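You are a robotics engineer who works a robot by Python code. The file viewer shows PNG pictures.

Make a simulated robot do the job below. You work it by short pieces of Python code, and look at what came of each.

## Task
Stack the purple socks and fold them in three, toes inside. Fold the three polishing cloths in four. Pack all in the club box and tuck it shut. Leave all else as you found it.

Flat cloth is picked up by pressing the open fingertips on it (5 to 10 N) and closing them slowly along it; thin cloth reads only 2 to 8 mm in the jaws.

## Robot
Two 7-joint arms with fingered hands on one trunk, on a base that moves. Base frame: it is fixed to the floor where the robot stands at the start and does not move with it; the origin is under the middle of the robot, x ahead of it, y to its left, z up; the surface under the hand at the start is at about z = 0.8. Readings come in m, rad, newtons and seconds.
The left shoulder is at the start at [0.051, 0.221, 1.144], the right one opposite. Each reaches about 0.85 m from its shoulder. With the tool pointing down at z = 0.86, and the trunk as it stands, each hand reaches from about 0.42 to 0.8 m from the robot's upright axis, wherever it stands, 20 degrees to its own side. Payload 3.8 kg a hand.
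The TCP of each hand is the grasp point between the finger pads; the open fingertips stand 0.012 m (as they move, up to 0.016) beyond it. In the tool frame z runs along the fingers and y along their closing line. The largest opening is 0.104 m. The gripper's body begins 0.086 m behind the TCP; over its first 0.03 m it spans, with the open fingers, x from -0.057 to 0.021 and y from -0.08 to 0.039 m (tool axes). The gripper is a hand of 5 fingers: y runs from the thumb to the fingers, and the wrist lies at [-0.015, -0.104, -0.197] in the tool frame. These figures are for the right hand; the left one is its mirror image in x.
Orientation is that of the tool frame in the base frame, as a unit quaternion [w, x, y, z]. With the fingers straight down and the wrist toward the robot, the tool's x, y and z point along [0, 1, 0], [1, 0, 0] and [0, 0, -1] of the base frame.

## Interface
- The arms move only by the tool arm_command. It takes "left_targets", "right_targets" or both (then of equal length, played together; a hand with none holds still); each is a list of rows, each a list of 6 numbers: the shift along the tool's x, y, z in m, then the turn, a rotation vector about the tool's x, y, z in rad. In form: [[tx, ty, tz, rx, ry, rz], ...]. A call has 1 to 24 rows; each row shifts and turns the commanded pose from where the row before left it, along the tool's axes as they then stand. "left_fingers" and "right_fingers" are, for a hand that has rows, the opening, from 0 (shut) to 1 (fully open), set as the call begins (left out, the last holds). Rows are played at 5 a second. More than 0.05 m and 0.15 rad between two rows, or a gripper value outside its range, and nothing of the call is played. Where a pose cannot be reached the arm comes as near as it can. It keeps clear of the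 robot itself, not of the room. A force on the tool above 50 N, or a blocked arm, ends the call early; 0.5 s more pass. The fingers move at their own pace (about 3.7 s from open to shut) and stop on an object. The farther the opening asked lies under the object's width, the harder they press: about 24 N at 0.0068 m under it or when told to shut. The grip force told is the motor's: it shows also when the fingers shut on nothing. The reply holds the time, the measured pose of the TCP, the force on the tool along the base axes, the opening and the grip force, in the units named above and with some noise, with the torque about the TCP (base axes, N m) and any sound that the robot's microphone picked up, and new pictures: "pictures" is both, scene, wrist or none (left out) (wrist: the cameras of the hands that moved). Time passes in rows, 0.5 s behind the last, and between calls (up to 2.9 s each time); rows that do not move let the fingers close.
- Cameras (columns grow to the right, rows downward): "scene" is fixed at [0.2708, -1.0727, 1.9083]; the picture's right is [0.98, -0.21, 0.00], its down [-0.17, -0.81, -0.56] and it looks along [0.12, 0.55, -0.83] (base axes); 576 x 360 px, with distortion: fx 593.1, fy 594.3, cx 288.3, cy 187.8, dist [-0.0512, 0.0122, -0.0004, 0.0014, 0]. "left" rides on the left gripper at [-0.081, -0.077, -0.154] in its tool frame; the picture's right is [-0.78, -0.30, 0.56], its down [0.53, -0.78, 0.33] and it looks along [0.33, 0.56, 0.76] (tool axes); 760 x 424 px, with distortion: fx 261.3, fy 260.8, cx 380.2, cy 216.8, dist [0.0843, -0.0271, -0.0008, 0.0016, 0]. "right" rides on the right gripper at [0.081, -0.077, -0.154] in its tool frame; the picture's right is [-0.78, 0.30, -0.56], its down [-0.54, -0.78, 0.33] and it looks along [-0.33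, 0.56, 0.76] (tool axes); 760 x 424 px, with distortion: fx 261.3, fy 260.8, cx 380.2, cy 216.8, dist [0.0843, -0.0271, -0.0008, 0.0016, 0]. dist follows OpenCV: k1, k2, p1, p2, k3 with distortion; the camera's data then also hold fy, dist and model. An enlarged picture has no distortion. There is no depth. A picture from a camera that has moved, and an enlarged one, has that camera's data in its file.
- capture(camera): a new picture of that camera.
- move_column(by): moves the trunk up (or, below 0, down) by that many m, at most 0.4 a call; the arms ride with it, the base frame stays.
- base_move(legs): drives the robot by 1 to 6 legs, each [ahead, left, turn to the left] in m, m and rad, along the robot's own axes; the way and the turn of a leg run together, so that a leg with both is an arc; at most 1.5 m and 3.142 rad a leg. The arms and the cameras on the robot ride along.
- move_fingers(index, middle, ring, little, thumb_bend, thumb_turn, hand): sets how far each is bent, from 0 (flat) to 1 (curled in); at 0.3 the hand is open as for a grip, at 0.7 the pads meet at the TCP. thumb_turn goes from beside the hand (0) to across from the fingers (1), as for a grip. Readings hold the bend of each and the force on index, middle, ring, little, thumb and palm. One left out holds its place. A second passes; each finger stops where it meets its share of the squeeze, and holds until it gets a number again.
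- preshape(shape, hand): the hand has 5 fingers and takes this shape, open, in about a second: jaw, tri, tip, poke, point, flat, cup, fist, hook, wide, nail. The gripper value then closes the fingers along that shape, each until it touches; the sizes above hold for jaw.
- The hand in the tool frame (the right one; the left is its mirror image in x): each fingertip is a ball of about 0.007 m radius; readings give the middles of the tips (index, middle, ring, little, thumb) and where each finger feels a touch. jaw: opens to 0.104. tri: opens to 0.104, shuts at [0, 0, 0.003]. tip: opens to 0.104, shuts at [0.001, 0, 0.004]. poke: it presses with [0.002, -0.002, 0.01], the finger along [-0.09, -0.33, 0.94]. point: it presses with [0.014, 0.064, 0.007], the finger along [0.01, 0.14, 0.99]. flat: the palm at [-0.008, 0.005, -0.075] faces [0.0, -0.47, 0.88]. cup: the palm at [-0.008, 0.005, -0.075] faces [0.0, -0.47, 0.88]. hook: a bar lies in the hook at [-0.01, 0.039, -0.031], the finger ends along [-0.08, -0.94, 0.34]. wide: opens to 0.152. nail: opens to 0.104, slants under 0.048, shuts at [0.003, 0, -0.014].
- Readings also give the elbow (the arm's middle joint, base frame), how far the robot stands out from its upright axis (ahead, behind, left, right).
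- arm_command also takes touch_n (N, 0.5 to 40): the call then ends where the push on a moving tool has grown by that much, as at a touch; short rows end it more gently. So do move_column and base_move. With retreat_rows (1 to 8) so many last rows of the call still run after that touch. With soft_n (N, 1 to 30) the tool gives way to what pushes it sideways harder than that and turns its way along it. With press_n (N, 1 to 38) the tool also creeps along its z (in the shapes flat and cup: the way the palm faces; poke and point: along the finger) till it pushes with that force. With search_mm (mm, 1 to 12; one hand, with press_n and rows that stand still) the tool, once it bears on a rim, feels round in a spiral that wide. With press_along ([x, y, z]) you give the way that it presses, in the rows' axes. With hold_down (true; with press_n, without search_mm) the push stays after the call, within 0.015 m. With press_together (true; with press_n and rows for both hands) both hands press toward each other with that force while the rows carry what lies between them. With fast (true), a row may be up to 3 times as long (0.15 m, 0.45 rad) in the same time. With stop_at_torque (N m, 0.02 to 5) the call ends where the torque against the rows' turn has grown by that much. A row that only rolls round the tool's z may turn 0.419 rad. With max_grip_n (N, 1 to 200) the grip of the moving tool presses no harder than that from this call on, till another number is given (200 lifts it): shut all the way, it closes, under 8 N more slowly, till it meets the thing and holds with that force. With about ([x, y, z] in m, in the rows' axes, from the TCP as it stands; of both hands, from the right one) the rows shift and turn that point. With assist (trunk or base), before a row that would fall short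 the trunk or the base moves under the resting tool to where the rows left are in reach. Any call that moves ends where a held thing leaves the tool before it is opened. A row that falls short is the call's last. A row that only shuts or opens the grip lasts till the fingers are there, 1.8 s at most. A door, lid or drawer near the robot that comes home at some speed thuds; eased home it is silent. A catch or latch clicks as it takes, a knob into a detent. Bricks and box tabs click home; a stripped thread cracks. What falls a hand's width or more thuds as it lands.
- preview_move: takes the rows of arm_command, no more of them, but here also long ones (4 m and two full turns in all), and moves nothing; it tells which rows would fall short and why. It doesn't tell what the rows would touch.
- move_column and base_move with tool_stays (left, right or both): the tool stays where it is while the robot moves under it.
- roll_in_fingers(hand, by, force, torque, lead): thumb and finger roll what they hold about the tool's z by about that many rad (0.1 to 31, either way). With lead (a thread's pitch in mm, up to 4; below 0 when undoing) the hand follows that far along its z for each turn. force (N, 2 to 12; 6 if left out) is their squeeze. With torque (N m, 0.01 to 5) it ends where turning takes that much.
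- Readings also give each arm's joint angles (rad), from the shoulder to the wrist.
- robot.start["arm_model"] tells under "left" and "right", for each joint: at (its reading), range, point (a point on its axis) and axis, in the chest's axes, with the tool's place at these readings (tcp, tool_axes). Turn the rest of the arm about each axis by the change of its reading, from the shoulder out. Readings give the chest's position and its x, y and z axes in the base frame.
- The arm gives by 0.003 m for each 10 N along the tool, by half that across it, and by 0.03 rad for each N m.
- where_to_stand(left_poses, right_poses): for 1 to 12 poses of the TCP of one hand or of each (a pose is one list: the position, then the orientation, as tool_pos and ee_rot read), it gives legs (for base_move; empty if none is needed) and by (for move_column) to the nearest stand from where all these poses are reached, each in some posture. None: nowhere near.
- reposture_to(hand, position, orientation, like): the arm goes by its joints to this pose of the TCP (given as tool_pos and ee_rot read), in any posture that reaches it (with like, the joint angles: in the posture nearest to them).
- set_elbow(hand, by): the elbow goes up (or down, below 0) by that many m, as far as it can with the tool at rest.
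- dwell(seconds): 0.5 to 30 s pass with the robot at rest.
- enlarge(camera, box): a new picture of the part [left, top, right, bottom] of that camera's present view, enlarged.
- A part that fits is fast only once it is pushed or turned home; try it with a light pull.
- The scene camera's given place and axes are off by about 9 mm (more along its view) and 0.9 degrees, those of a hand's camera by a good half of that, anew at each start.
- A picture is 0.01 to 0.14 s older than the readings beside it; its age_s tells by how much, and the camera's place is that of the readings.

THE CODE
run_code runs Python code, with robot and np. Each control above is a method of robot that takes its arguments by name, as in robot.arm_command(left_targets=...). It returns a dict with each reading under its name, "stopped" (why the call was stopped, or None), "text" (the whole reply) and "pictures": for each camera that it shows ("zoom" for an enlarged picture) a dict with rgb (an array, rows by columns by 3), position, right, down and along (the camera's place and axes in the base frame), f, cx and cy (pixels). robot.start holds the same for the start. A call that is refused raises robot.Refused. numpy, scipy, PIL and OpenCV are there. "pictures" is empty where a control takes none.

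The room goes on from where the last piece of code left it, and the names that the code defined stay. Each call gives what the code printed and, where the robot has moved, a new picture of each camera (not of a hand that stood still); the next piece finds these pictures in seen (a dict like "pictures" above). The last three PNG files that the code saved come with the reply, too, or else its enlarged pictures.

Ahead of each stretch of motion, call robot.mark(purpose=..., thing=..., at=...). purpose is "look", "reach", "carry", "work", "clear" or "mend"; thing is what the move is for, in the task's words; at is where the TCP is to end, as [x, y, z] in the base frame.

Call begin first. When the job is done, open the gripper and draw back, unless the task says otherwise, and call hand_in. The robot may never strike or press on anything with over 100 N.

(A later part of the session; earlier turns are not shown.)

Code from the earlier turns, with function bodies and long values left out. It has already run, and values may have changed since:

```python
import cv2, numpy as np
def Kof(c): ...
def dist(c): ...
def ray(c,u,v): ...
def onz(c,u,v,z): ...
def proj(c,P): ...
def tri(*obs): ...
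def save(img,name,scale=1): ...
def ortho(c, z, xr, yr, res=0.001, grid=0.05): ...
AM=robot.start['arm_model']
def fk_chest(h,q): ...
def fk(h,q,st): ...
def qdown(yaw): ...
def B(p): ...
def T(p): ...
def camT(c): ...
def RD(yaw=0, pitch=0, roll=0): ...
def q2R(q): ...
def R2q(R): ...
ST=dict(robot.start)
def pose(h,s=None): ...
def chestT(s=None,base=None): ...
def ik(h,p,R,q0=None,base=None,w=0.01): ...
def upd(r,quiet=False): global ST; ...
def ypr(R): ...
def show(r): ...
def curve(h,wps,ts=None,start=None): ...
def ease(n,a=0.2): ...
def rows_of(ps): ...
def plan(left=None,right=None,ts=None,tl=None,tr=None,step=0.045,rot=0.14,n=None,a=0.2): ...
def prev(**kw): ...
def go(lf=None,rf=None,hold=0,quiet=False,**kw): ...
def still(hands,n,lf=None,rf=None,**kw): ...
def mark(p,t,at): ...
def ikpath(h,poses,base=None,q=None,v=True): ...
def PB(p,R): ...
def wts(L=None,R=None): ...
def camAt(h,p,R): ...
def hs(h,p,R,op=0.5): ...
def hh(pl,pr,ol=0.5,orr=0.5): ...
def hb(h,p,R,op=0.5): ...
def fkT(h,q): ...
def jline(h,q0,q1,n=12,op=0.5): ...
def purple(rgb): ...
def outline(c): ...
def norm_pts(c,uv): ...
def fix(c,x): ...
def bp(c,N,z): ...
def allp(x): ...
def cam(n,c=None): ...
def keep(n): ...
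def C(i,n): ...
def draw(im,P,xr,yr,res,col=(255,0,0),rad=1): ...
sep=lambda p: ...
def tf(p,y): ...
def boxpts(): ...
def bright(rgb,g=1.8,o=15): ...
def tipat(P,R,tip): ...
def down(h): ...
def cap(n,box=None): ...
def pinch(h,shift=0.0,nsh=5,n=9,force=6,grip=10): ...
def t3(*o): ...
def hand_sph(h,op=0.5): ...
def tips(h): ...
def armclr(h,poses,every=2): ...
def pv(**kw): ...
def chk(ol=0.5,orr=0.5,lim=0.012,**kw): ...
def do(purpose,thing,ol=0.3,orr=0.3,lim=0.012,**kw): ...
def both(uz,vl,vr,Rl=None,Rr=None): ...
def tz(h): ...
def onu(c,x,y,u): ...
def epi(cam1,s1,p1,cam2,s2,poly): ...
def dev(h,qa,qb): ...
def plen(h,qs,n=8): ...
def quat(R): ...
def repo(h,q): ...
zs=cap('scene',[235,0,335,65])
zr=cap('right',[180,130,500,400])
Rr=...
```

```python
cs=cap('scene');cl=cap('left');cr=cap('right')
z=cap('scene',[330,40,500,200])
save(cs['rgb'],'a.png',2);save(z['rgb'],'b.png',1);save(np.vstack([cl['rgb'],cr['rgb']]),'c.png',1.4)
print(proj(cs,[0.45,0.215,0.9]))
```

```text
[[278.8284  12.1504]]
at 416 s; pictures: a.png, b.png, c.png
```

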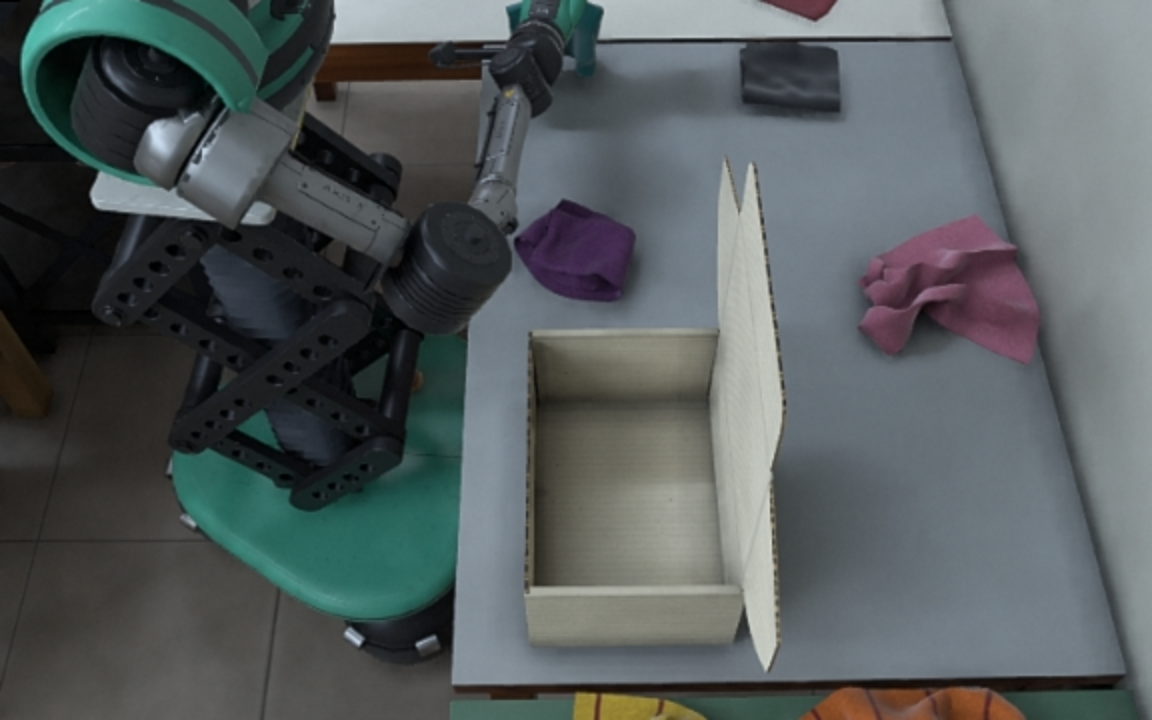

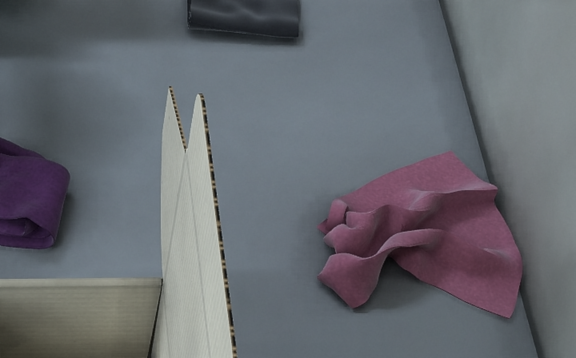

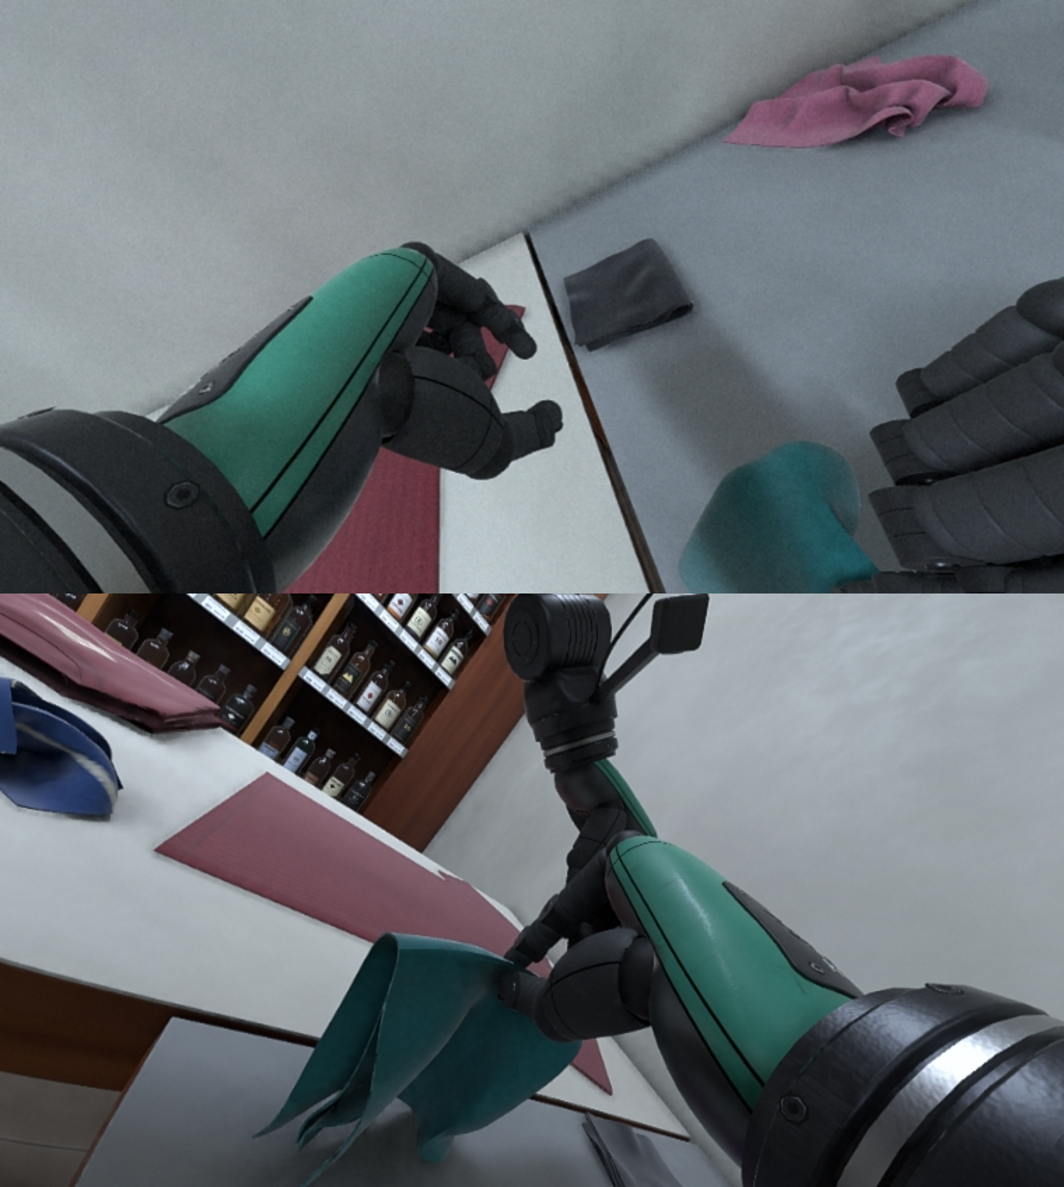

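```python
r=do('work','teal polishing cloth',0.24,0.05,right=Rr[:2],step=0.02)
z=cap('scene',[200,0,360,130]);cl=cap('left');cr=cap('right')
save(z['rgb'],'b.png',1.5);save(np.vstack([cl['rgb'],cr['rgb']]),'c.png',1.4)
```

```text
hand-hand 0.101 | box L 0.452 R 0.117 | min z L 0.958 R 0.911 | arm {'right': (0.076, array([ 0.79,  0.68, -1.37,  1.97, -1.  ,  0.23,  1.77]))}
10 rows: every row is in reach
t 418.0 stopped: None
  left [0.559  0.2997 0.9745] [  0.5  15.3 -15. ] F [ 0.2 -0.4 -0.2] w 0.027 g 0.1 ff [0.1, 0.1, 0.0, 0.0, 0.1, 0.0]
  right [0.4367 0.0721 0.9276] [81.9 45.5 -3.3] F [-0.2  1.2 -1. ] w 0.0 g 15.8 ff [0.1, 0.1, 0.0, 0.1, 0.0, 0.0]
  > right joints allow a turn about the tool's z of: [3.142, -4.538]
at 418 s; pictures: scene, right, b.png, c.png
```

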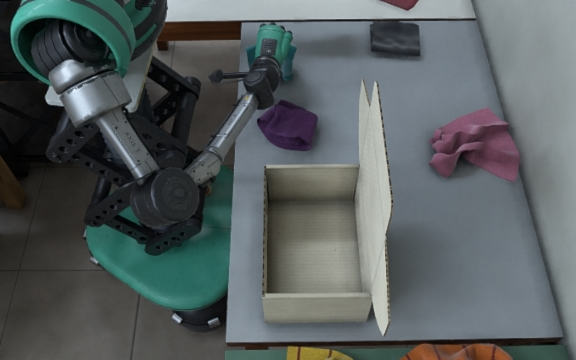

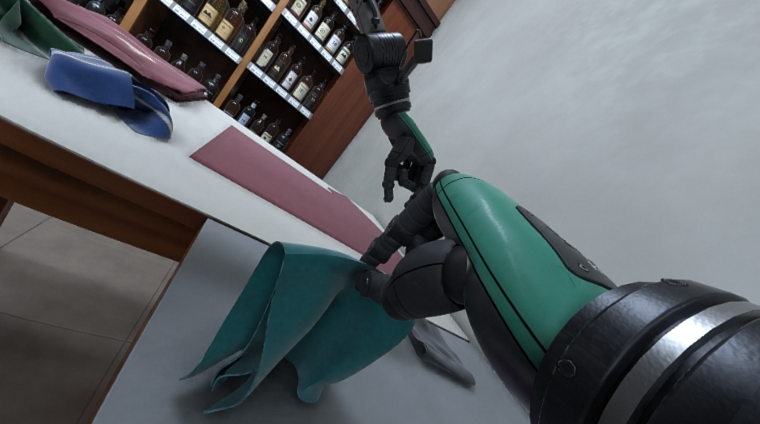

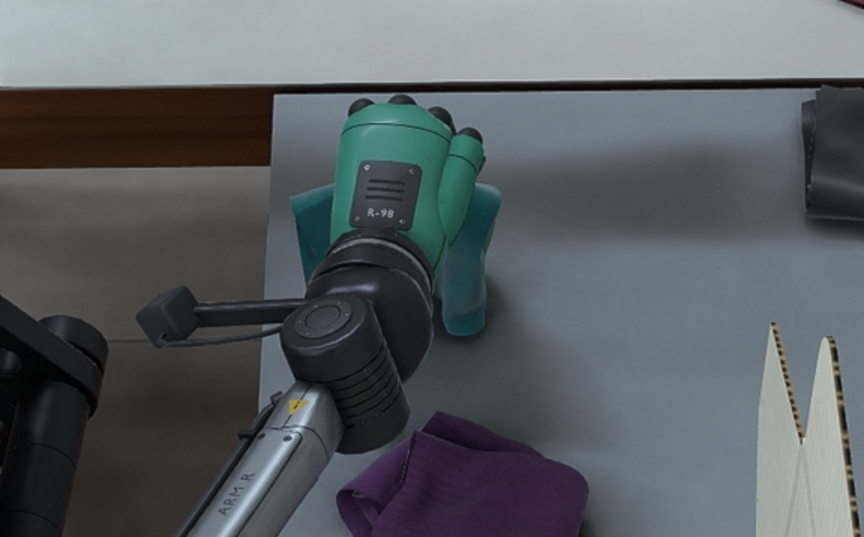

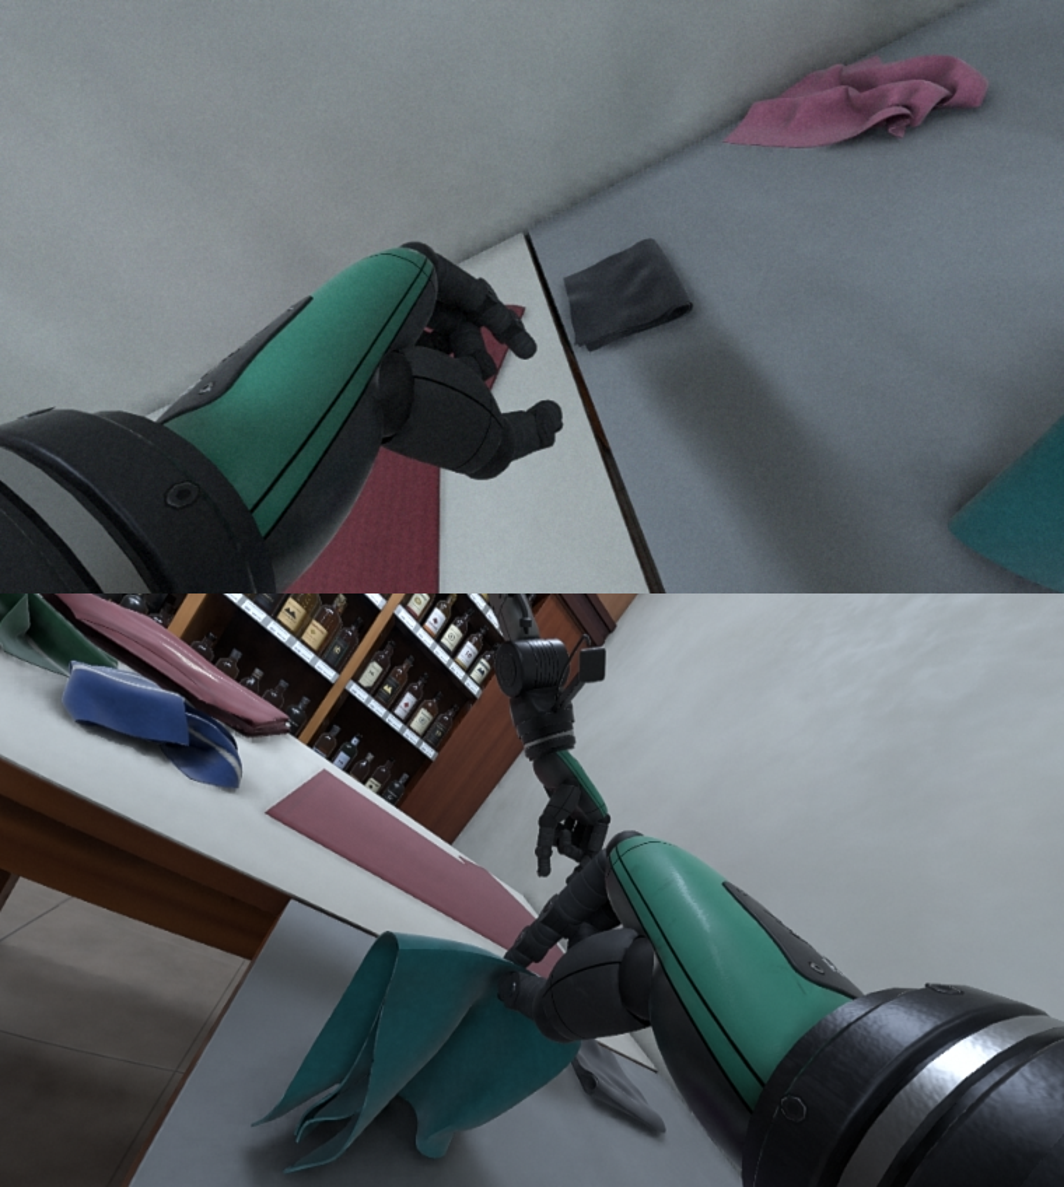

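```python
r=do('work','teal polishing cloth',0.24,0.05,right=Rr[2:],step=0.012)
z=cap('scene',[200,0,360,130]);cl=cap('left');cr=cap('right')
save(z['rgb'],'b.png',1.5);save(np.vstack([cl['rgb'],cr['rgb']]),'c.png',1.4)
```

```text
hand-hand 0.085 | box L 0.452 R 0.116 | min z L 0.959 R 0.816 | arm {'right': (0.075, array([ 0.85, -0.11, -1.39,  1.38, -2.34,  0.96,  2.98]))}
23 rows: every row is in reach
t 426.0 stopped: None
  left [0.5591 0.2998 0.9745] [  0.5  15.3 -15. ] F [ 0.1 -0.6 -0.6] w 0.027 g 0.1 ff [0.0, 0.0, 0.0, 0.0, 0.1, 0.1]
  right [0.4396 0.2073 0.8277] [82.2  2.  -3. ] F [0.  0.8 0. ] w 0.0 g 15.8 ff [0.0, 0.0, 0.0, 0.0, 0.1, 0.1]
  > right joints allow a turn about the tool's z of: [1.047, -0.873]
at 426 s; pictures: scene, right, b.png, c.png
```

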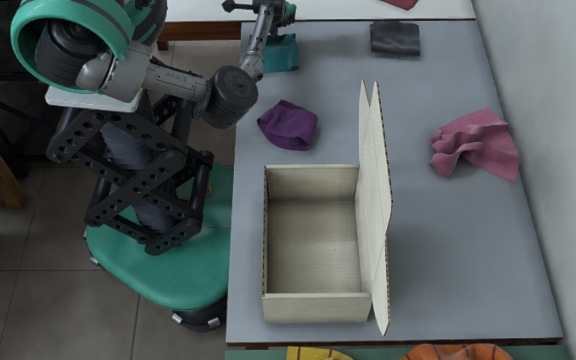

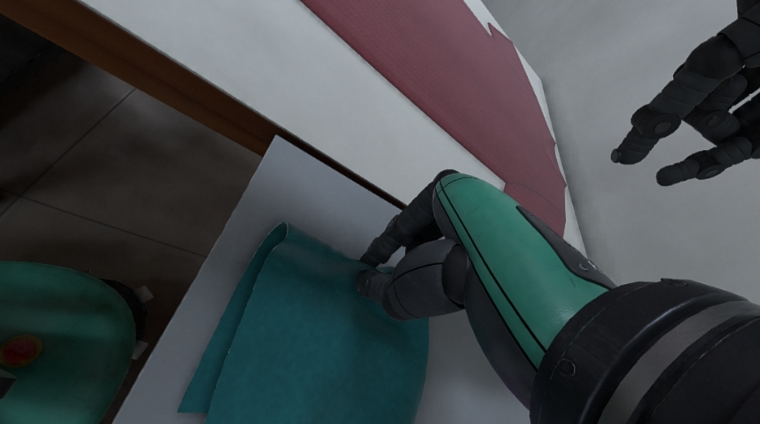

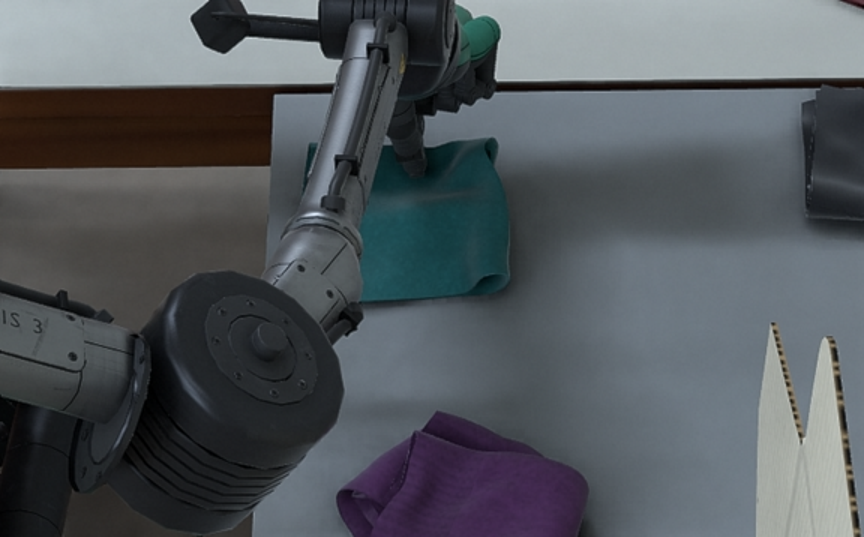

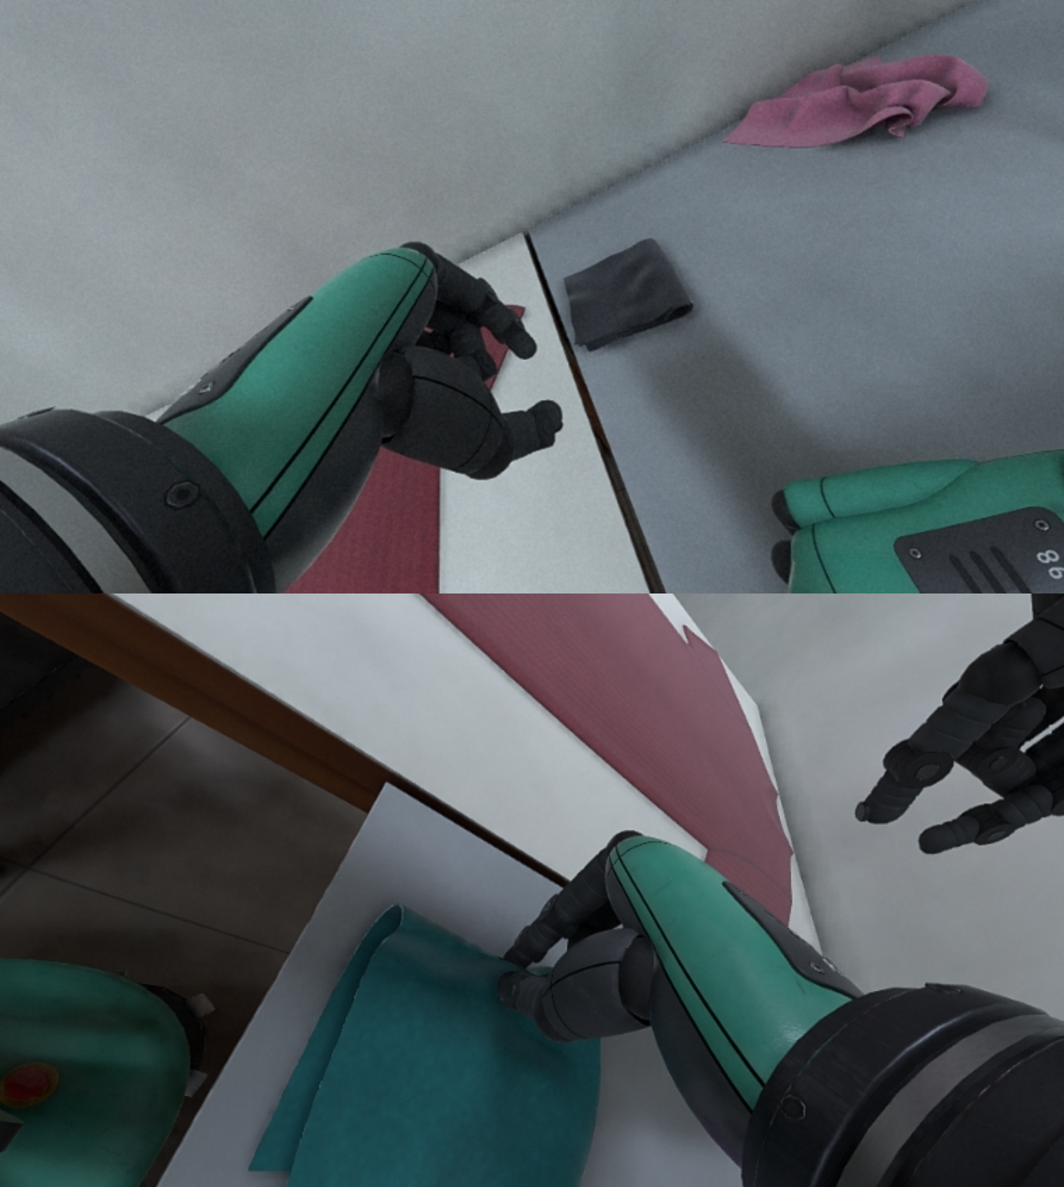

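```python
z=cap('scene',[245,20,315,80]);save(bright(z['rgb'],1.7,15),'b.png',2)
z2=cap('right',[150,200,460,424]);save(bright(z2['rgb'],2,10),'c.png',1.4)
print(ST['right_joint_angles'] if 'right_joint_angles' in ST else [k for k in ST if 'joint' in k])
```

```text
['left_joint angles', 'right_joint angles', "right joints allow a turn about the tool's z of", "left joints allow a turn about the tool's z of"]
at 426 s; pictures: b.png, c.png
```

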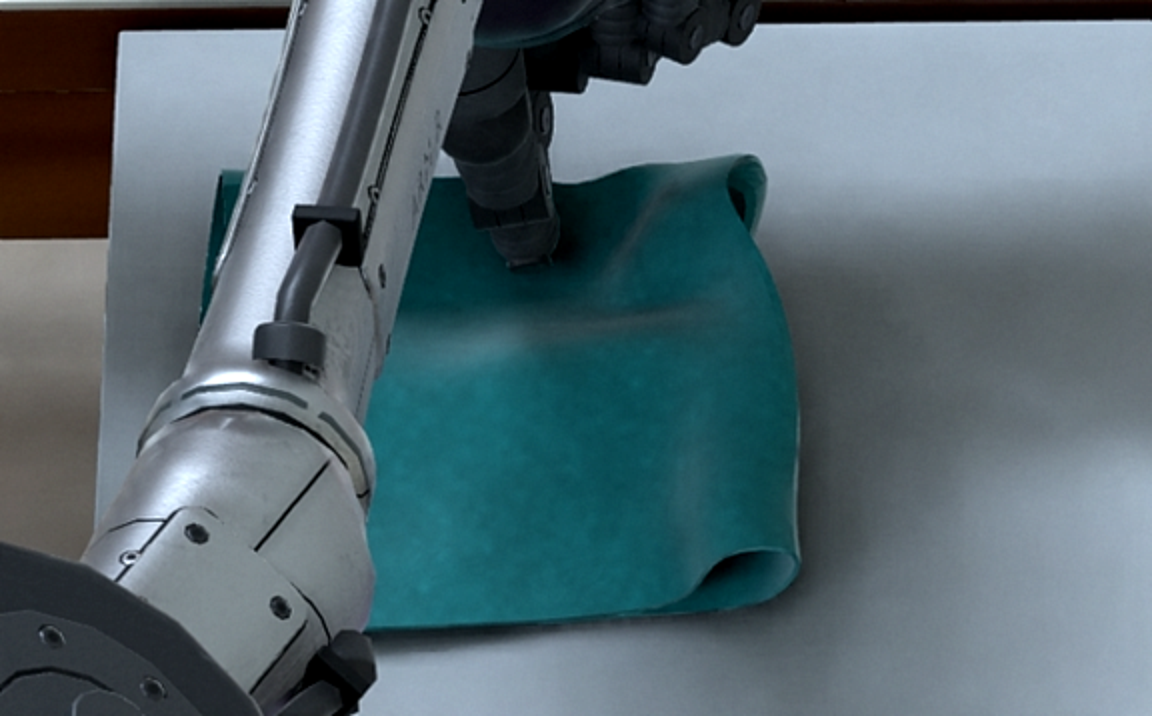

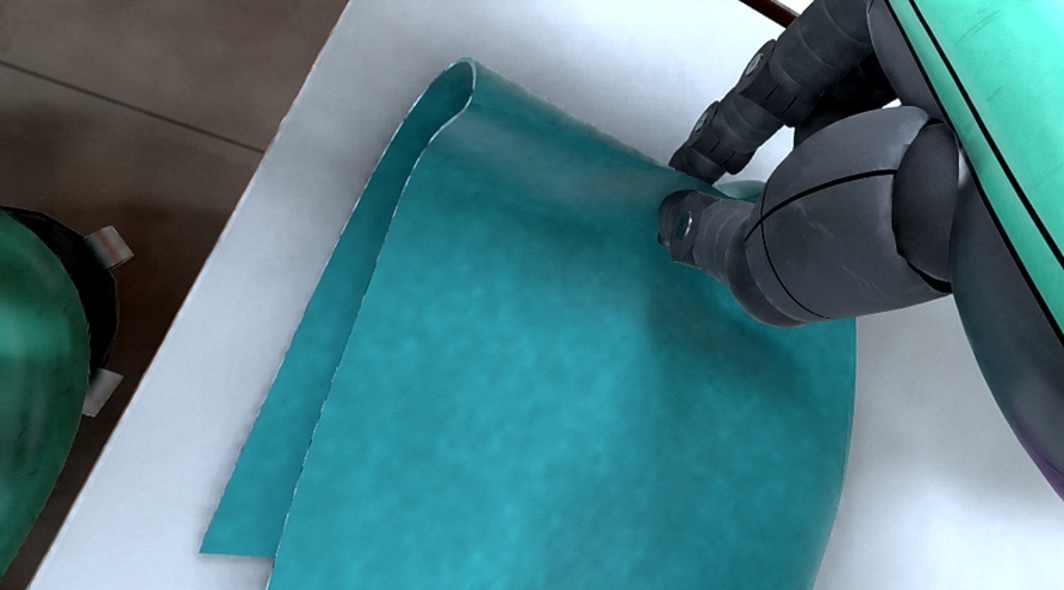

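```python
for p,zz in [((200,552),0.802),((268,588),0.808),((470,60),0.83),((345,355),0.81)]:
    print(p,onz(z2,p[0]/1.4,p[1]/1.4,zz))
for p,zz in [((370,632),0.806),((790,590),0.81),((760,160),0.825),((222,175),0.825)]:
    print(p,onz(z,p[0]/2,p[1]/2,zz))
print(ST['right_joint angles'])
```

```text
(200, 552) [0.3618 0.1181 0.802 ]
(268, 588) [0.3738 0.115  0.808 ]
(470, 60) [0.3661 0.2128 0.83  ]
(345, 355) [0.37   0.1526 0.81  ]
(370, 632) [0.4073 0.0941 0.806 ]
(790, 590) [0.4979 0.1016 0.81  ]
(760, 160) [0.4927 0.2198 0.825 ]
(222, 175) [0.3727 0.2164 0.825 ]
[1.044, -0.089, -1.585, 1.388, 0.937, -0.826, -0.017]
at 426 s; pictures: none, as the robot has not moved
```

```python
print(np.array(AM['right']['range']).round(2))
W=[([0.44,0.24,0.826],RD(80,6,-3))]
print(chk(0.24,0.3,0.012,right=W,n=7),pv(right=W,n=7))
print(tips('right'))
```

```text
[[-1.15  2.97]
 [-0.4   2.57]
 [-2.57  2.57]
 [ 0.03  2.51]
 [-2.86  2.86]
 [-2.01  2.01]
 [-3.    3.  ]]
hand-hand 0.071 | box L 0.452 R 0.289 | min z L 0.959 R 0.813 | arm {'right': (0.126, array([ 1.  , -0.16, -1.58,  1.3 ,  0.87, -0.75,  0.02]))}
7 rows: every row is in reach
True True
[[0.4381 0.2128 0.8241]
 [0.4393 0.1985 0.8244]]
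at 426 s; pictures: scene
```

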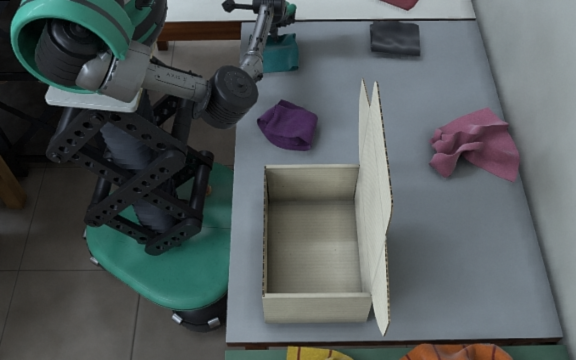

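```python
r=do('work','teal polishing cloth',0.24,0.3,right=W,n=8,rf=0.28)
z=cap('scene',[245,20,315,80]);save(bright(z['rgb'],1.7,15),'b.png',2)
z2=cap('right',[150,200,460,424]);save(bright(z2['rgb'],2,10),'c.png',1.4)
print(tips('right'))
```

```text
hand-hand 0.071 | box L 0.452 R 0.289 | min z L 0.959 R 0.813 | arm {'right': (0.126, array([ 1.  , -0.16, -1.58,  1.3 ,  0.87, -0.75,  0.02]))}
8 rows: every row is in reach
t 428.1 stopped: None
  left [0.5591 0.2998 0.9745] [  0.5  15.3 -15. ] F [ 0.  -0.7 -0.7] w 0.027 g 0.0 ff [0.0, 0.0, 0.0, 0.1, 0.0, 0.0]
  right [0.4396 0.2401 0.8264] [79.9  5.5 -2.7] F [-0.   0.7 -0.1] w 0.0312 g 0.0 ff [0.0, 0.0, 0.0, 0.0, 0.0, 0.1]
  > right joints allow a turn about the tool's z of: [0.873, -0.698]
[[0.4435 0.2623 0.8244]
 [0.4354 0.2186 0.8213]]
at 428 s; pictures: scene, right, b.png, c.png
```

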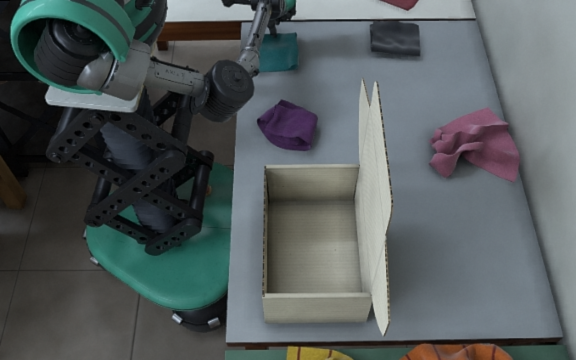

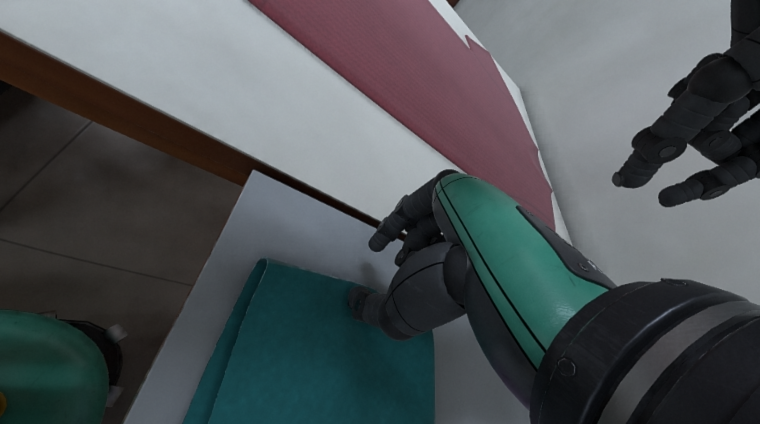

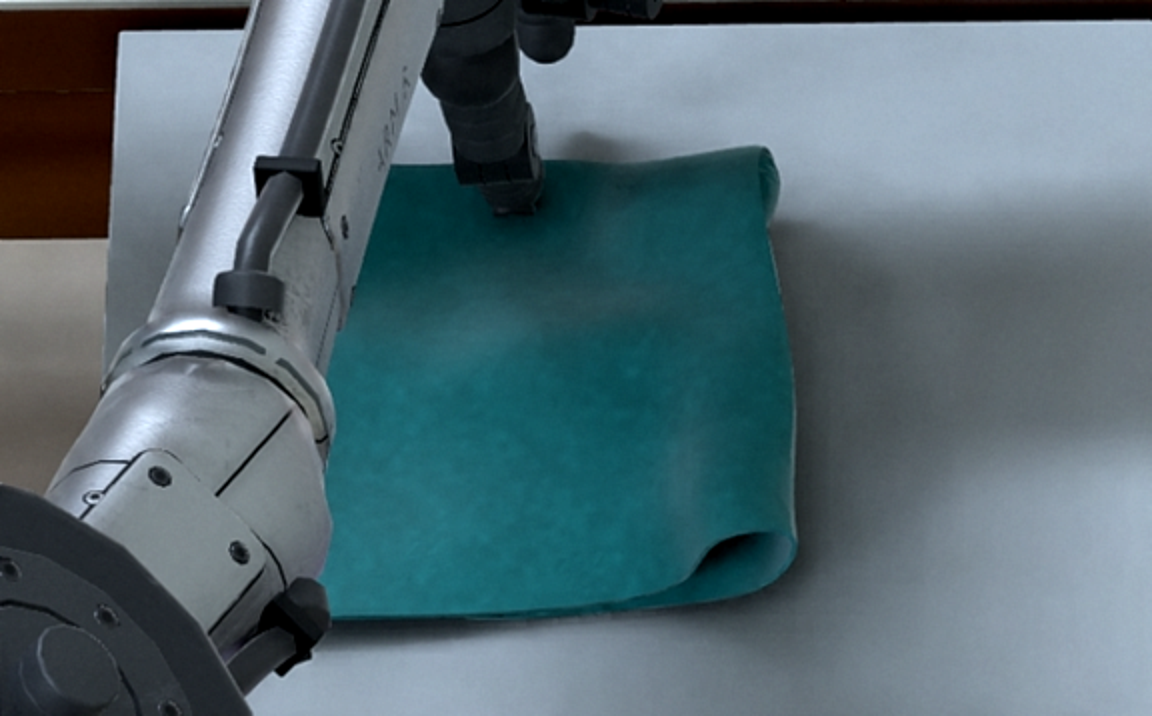

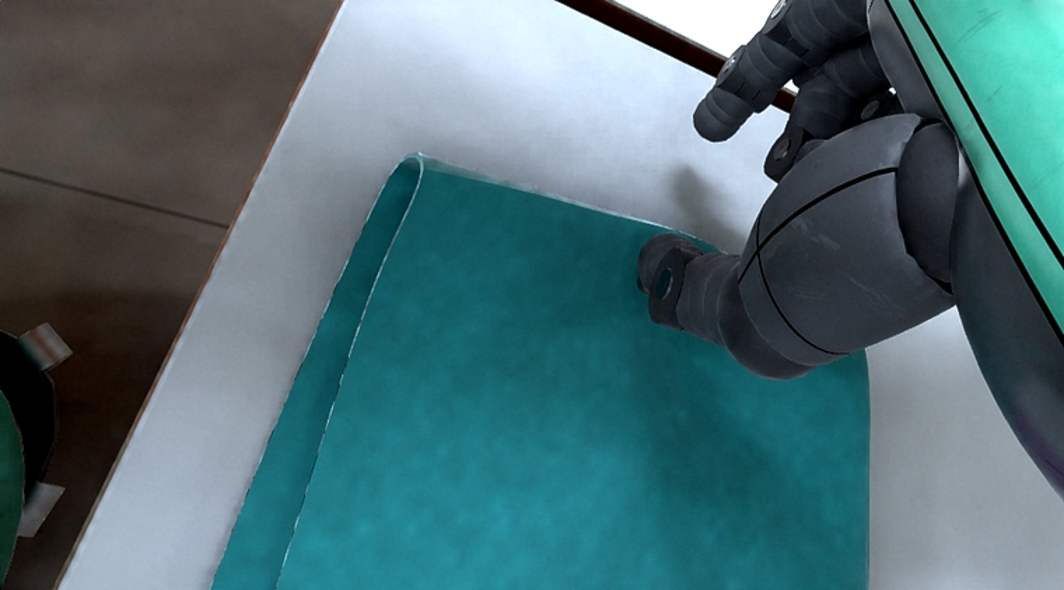

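```python
zs=cap('scene',[420,100,530,190]);save(bright(zs['rgb'],1.6,15),'a.png',2.2)
zl=cap('left',[505,20,720,130]);save(bright(zl['rgb'],1.6,15),'b.png',1.7)
print(zs['rgb'].shape,zl['rgb'].shape)
save(bright(ortho(zs,0.805,(0.77,1.02),(-0.29,0.02),0.0003,0.02),1.5,10),'c.png')
```

```text
(358, 576, 3) (422, 760, 3)
at 428 s; pictures: a.png, b.png, c.png
```

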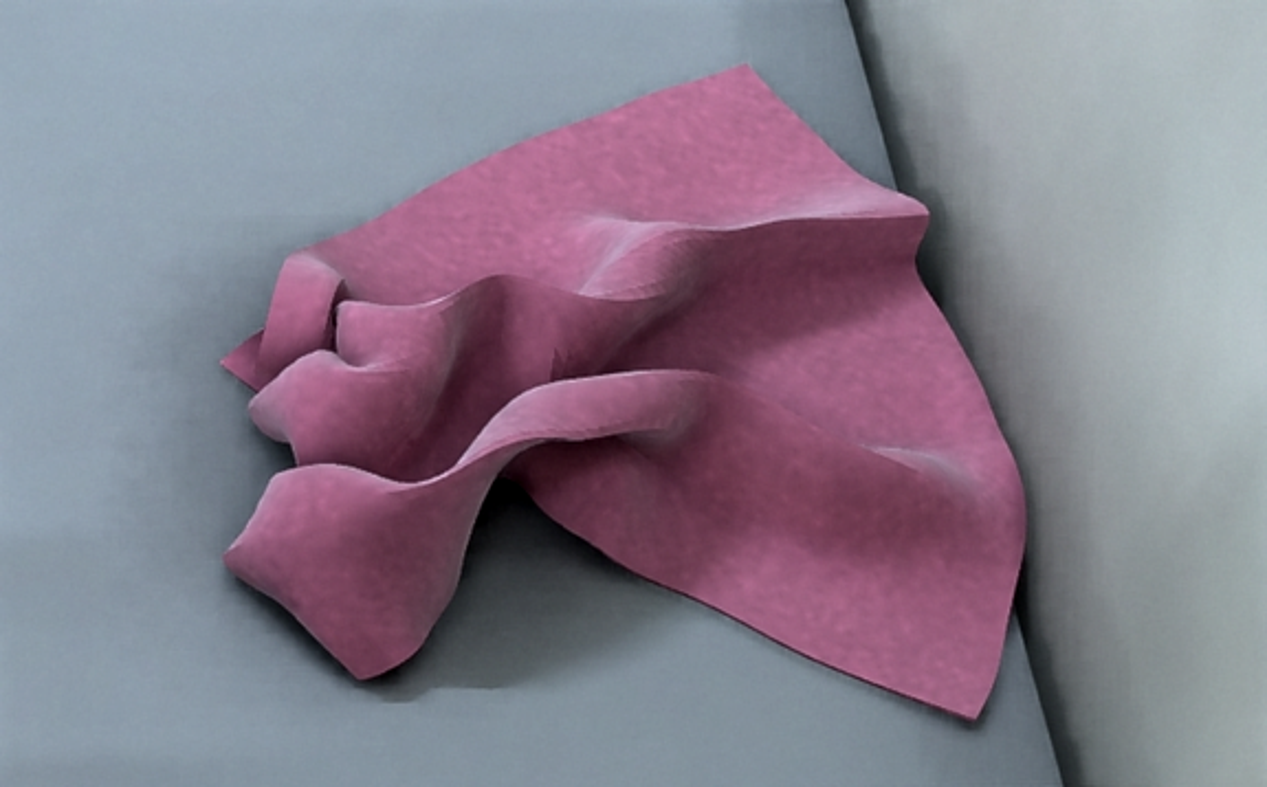

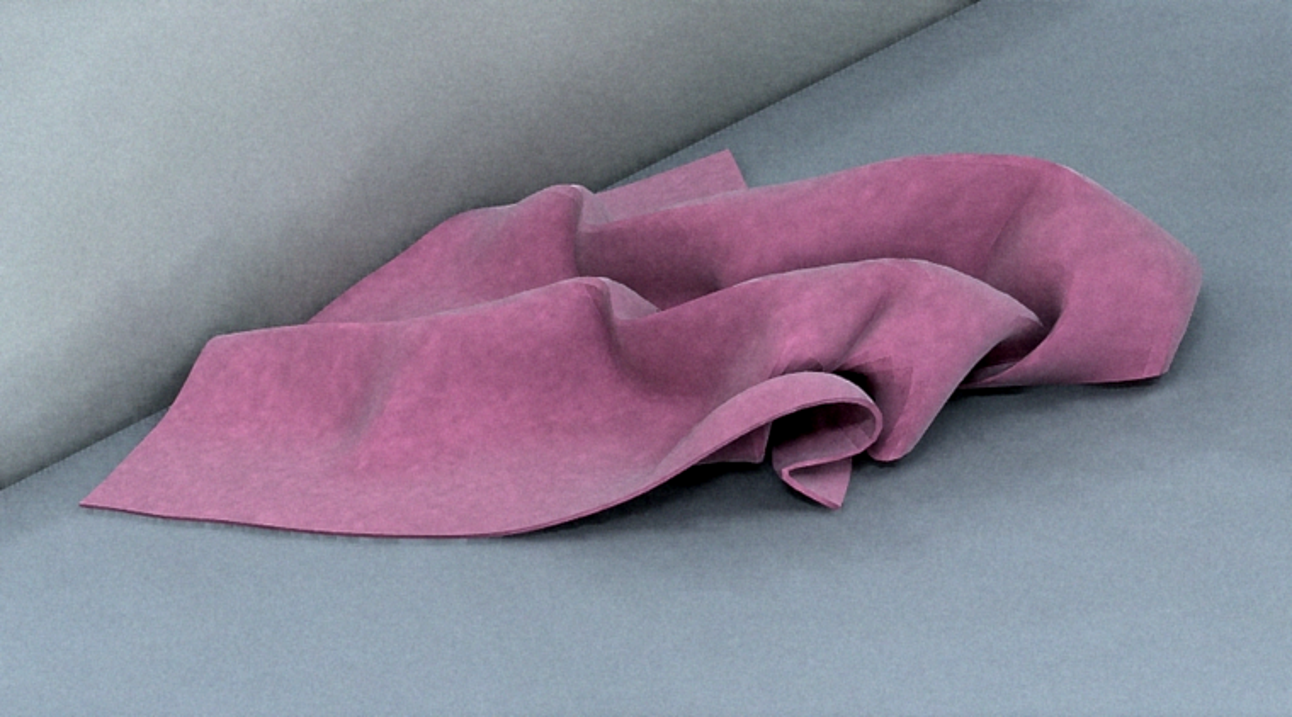

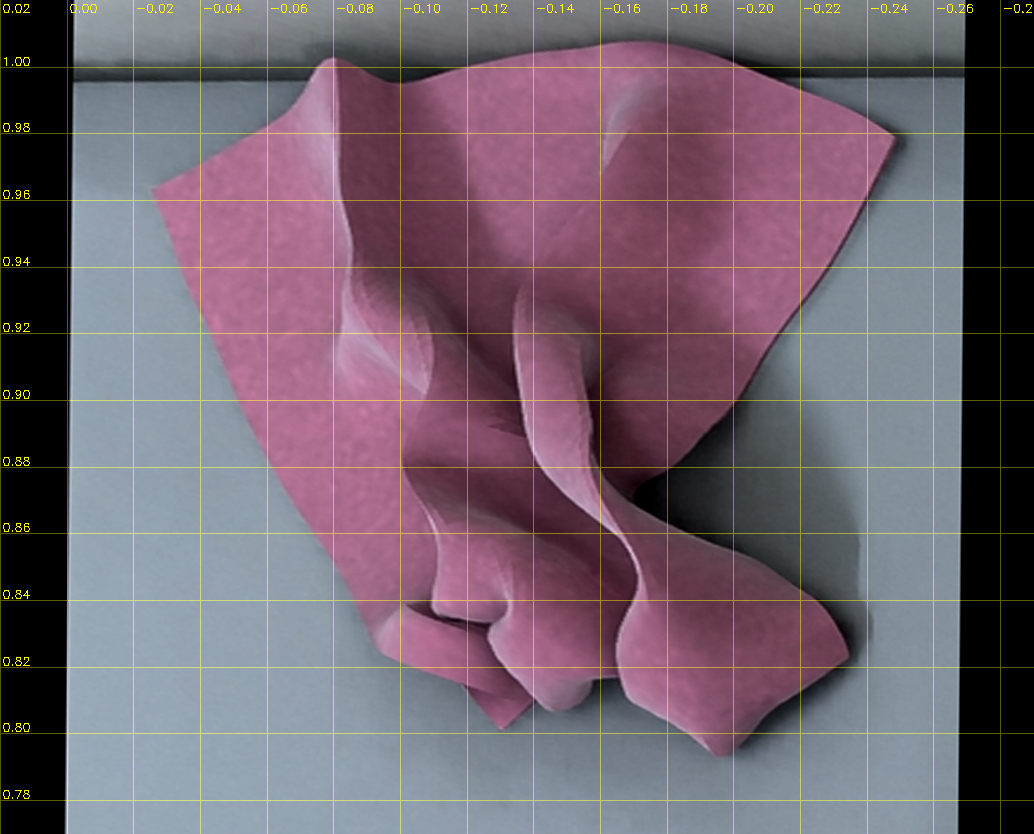

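```python
S=2.2;L=1.7
print('NLcorner',t3((zs,S,220,362),(zl,L,840,510)))
print('FL',t3((zs,S,750,63),(zl,L,80,503)))
print('FR',t3((zs,S,978,720),(zl,L,728,149)))
print('a',t3((zs,S,225,555),(zl,L,1200,275)),t3((zs,S,225,555),(zl,L,1165,377)))
print('b',t3((zs,S,360,680),(zl,L,1200,275)),t3((zs,S,360,680),(zl,L,1165,377)))
print('loop top',t3((zs,S,290,257),(zl,L,815,400)))
z1=cap('left',[610,60,670,115]);save(bright(z1['rgb'],1.7,10),'b.png',1.6)
z2=cap('scene',[420,125,470,185]);save(bright(z2['rgb'],1.7,10),'a.png',2)
```

```text
NLcorner (array([ 0.8011, -0.1263,  0.7972]), [0.0028, 0.0028])
FL (array([ 0.9644, -0.0229,  0.7988]), [0.003, 0.003])
FR (array([ 0.979 , -0.2479,  0.8001]), [0.0032, 0.0032])
a (array([ 0.7925, -0.2023,  0.8176]), [0.0022, 0.0022]) (array([ 0.7919, -0.1937,  0.8005]), [0.0036, 0.0036])
b (array([ 0.822 , -0.233 ,  0.7992]), [0.0034, 0.0034]) (array([ 0.8218, -0.2241,  0.7807]), [0.0096, 0.0096])
loop top (array([ 0.8114, -0.1192,  0.8291]), [0.0068, 0.0068])
at 428 s; pictures: b.png, a.png
```

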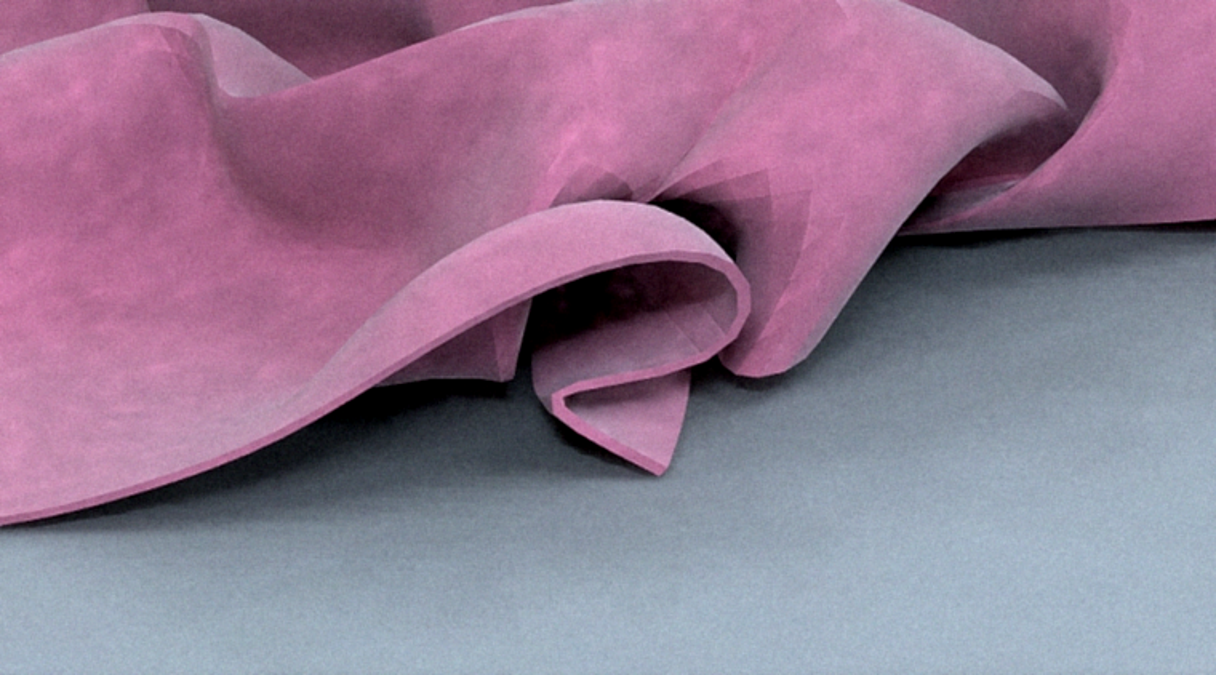

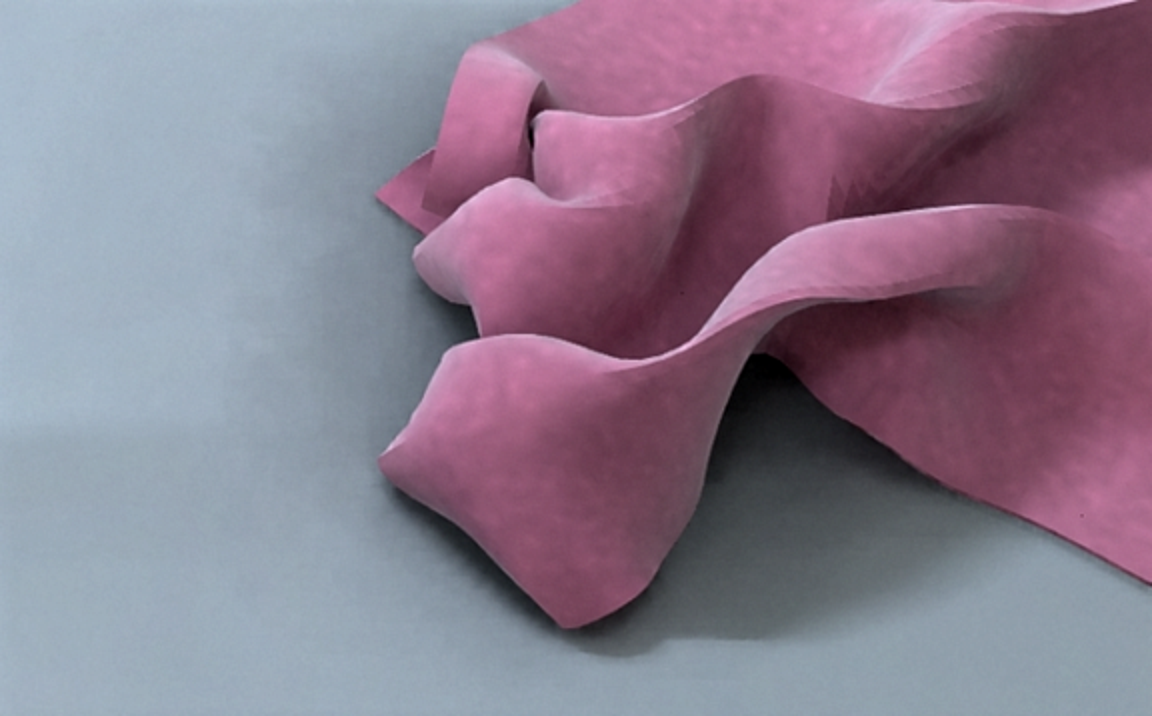

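```python
poly=[(250,455),(400,370),(530,295),(600,265),(660,252),(715,262),(745,300),(720,350),(640,375),(555,400),(660,473)]
for p in [(375,195),(430,150),(470,45),(455,80),(500,38),(570,5)]:
    print(p,epi(z2,2,p,z1,1.6,poly))
for q in poly:
    o,d=ray(z1,q[0]/1.6,q[1]/1.6)
    print(q,[ (o+d*(vv-o[1])/d[1]).round(3) for vv in(-0.09,-0.105,-0.12)])
print(ST['left_joint angles'],T(ST['right_elbow']))
```

```text
(375, 195) (array([ 0.8034, -0.1258,  0.7984]), [0.0001, 0.0001], array([628., 451.]))
(430, 150) (array([ 0.8094, -0.1315,  0.82  ]), [0.0001, 0.0001], array([666., 253.]))
(470, 45) (array([ 0.8249, -0.0949,  0.8073]), [0.0, 0.0], array([258., 451.]))
(455, 80) (array([ 0.8182, -0.11  ,  0.8149]), [0.0, 0.0], array([426., 355.]))
(500, 38) (array([ 0.8289, -0.0949,  0.8069]), [0.0025, 0.0025], array([250., 455.]))
(570, 5) (array([ 0.8365, -0.0942,  0.8092]), [0.0098, 0.0098], array([250., 455.]))
(250, 455) [array([ 0.821, -0.09 ,  0.811]), array([ 0.837, -0.105,  0.797]), array([ 0.854, -0.12 ,  0.784])]
(400, 370) [array([ 0.801, -0.09 ,  0.828]), array([ 0.816, -0.105,  0.816]), array([ 0.832, -0.12 ,  0.804])]
(530, 295) [array([ 0.785, -0.09 ,  0.842]), array([ 0.8  , -0.105,  0.831]), array([ 0.815, -0.12 ,  0.819])]
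(600, 265) [array([ 0.778, -0.09 ,  0.848]), array([ 0.792, -0.105,  0.837]), array([ 0.807, -0.12 ,  0.825])]
(660, 252) [array([ 0.771, -0.09 ,  0.852]), array([ 0.785, -0.105,  0.84 ]), array([ 0.799, -0.12 ,  0.829])]
(715, 262) [array([ 0.764, -0.09 ,  0.852]), array([ 0.778, -0.105,  0.841]), array([ 0.792, -0.12 ,  0.829])]
(745, 300) [array([ 0.76 , -0.09 ,  0.849]), array([ 0.774, -0.105,  0.837]), array([ 0.787, -0.12 ,  0.826])]
(720, 350) [array([ 0.761, -0.09 ,  0.843]), array([ 0.775, -0.105,  0.831]), array([ 0.789, -0.12 ,  0.819])]
(640, 375) [array([ 0.77 , -0.09 ,  0.837]), array([ 0.784, -0.105,  0.825]), array([ 0.798, -0.12 ,  0.813])]
(555, 400) [array([ 0.78 , -0.09 ,  0.831]), array([ 0.794, -0.105,  0.819]), array([ 0.809, -0.12 ,  0.806])]
(660, 473) [array([ 0.765, -0.09 ,  0.827]), array([ 0.779, -0.105,  0.814]), array([ 0.793, -0.12 ,  0.802])]
[0.724, 1.908, -1.117, 2.222, 0.583, -0.227, 1.381] [ 0.3454 -0.1997  1.053 ]
at 428 s; pictures: none, as the robot has not moved
```

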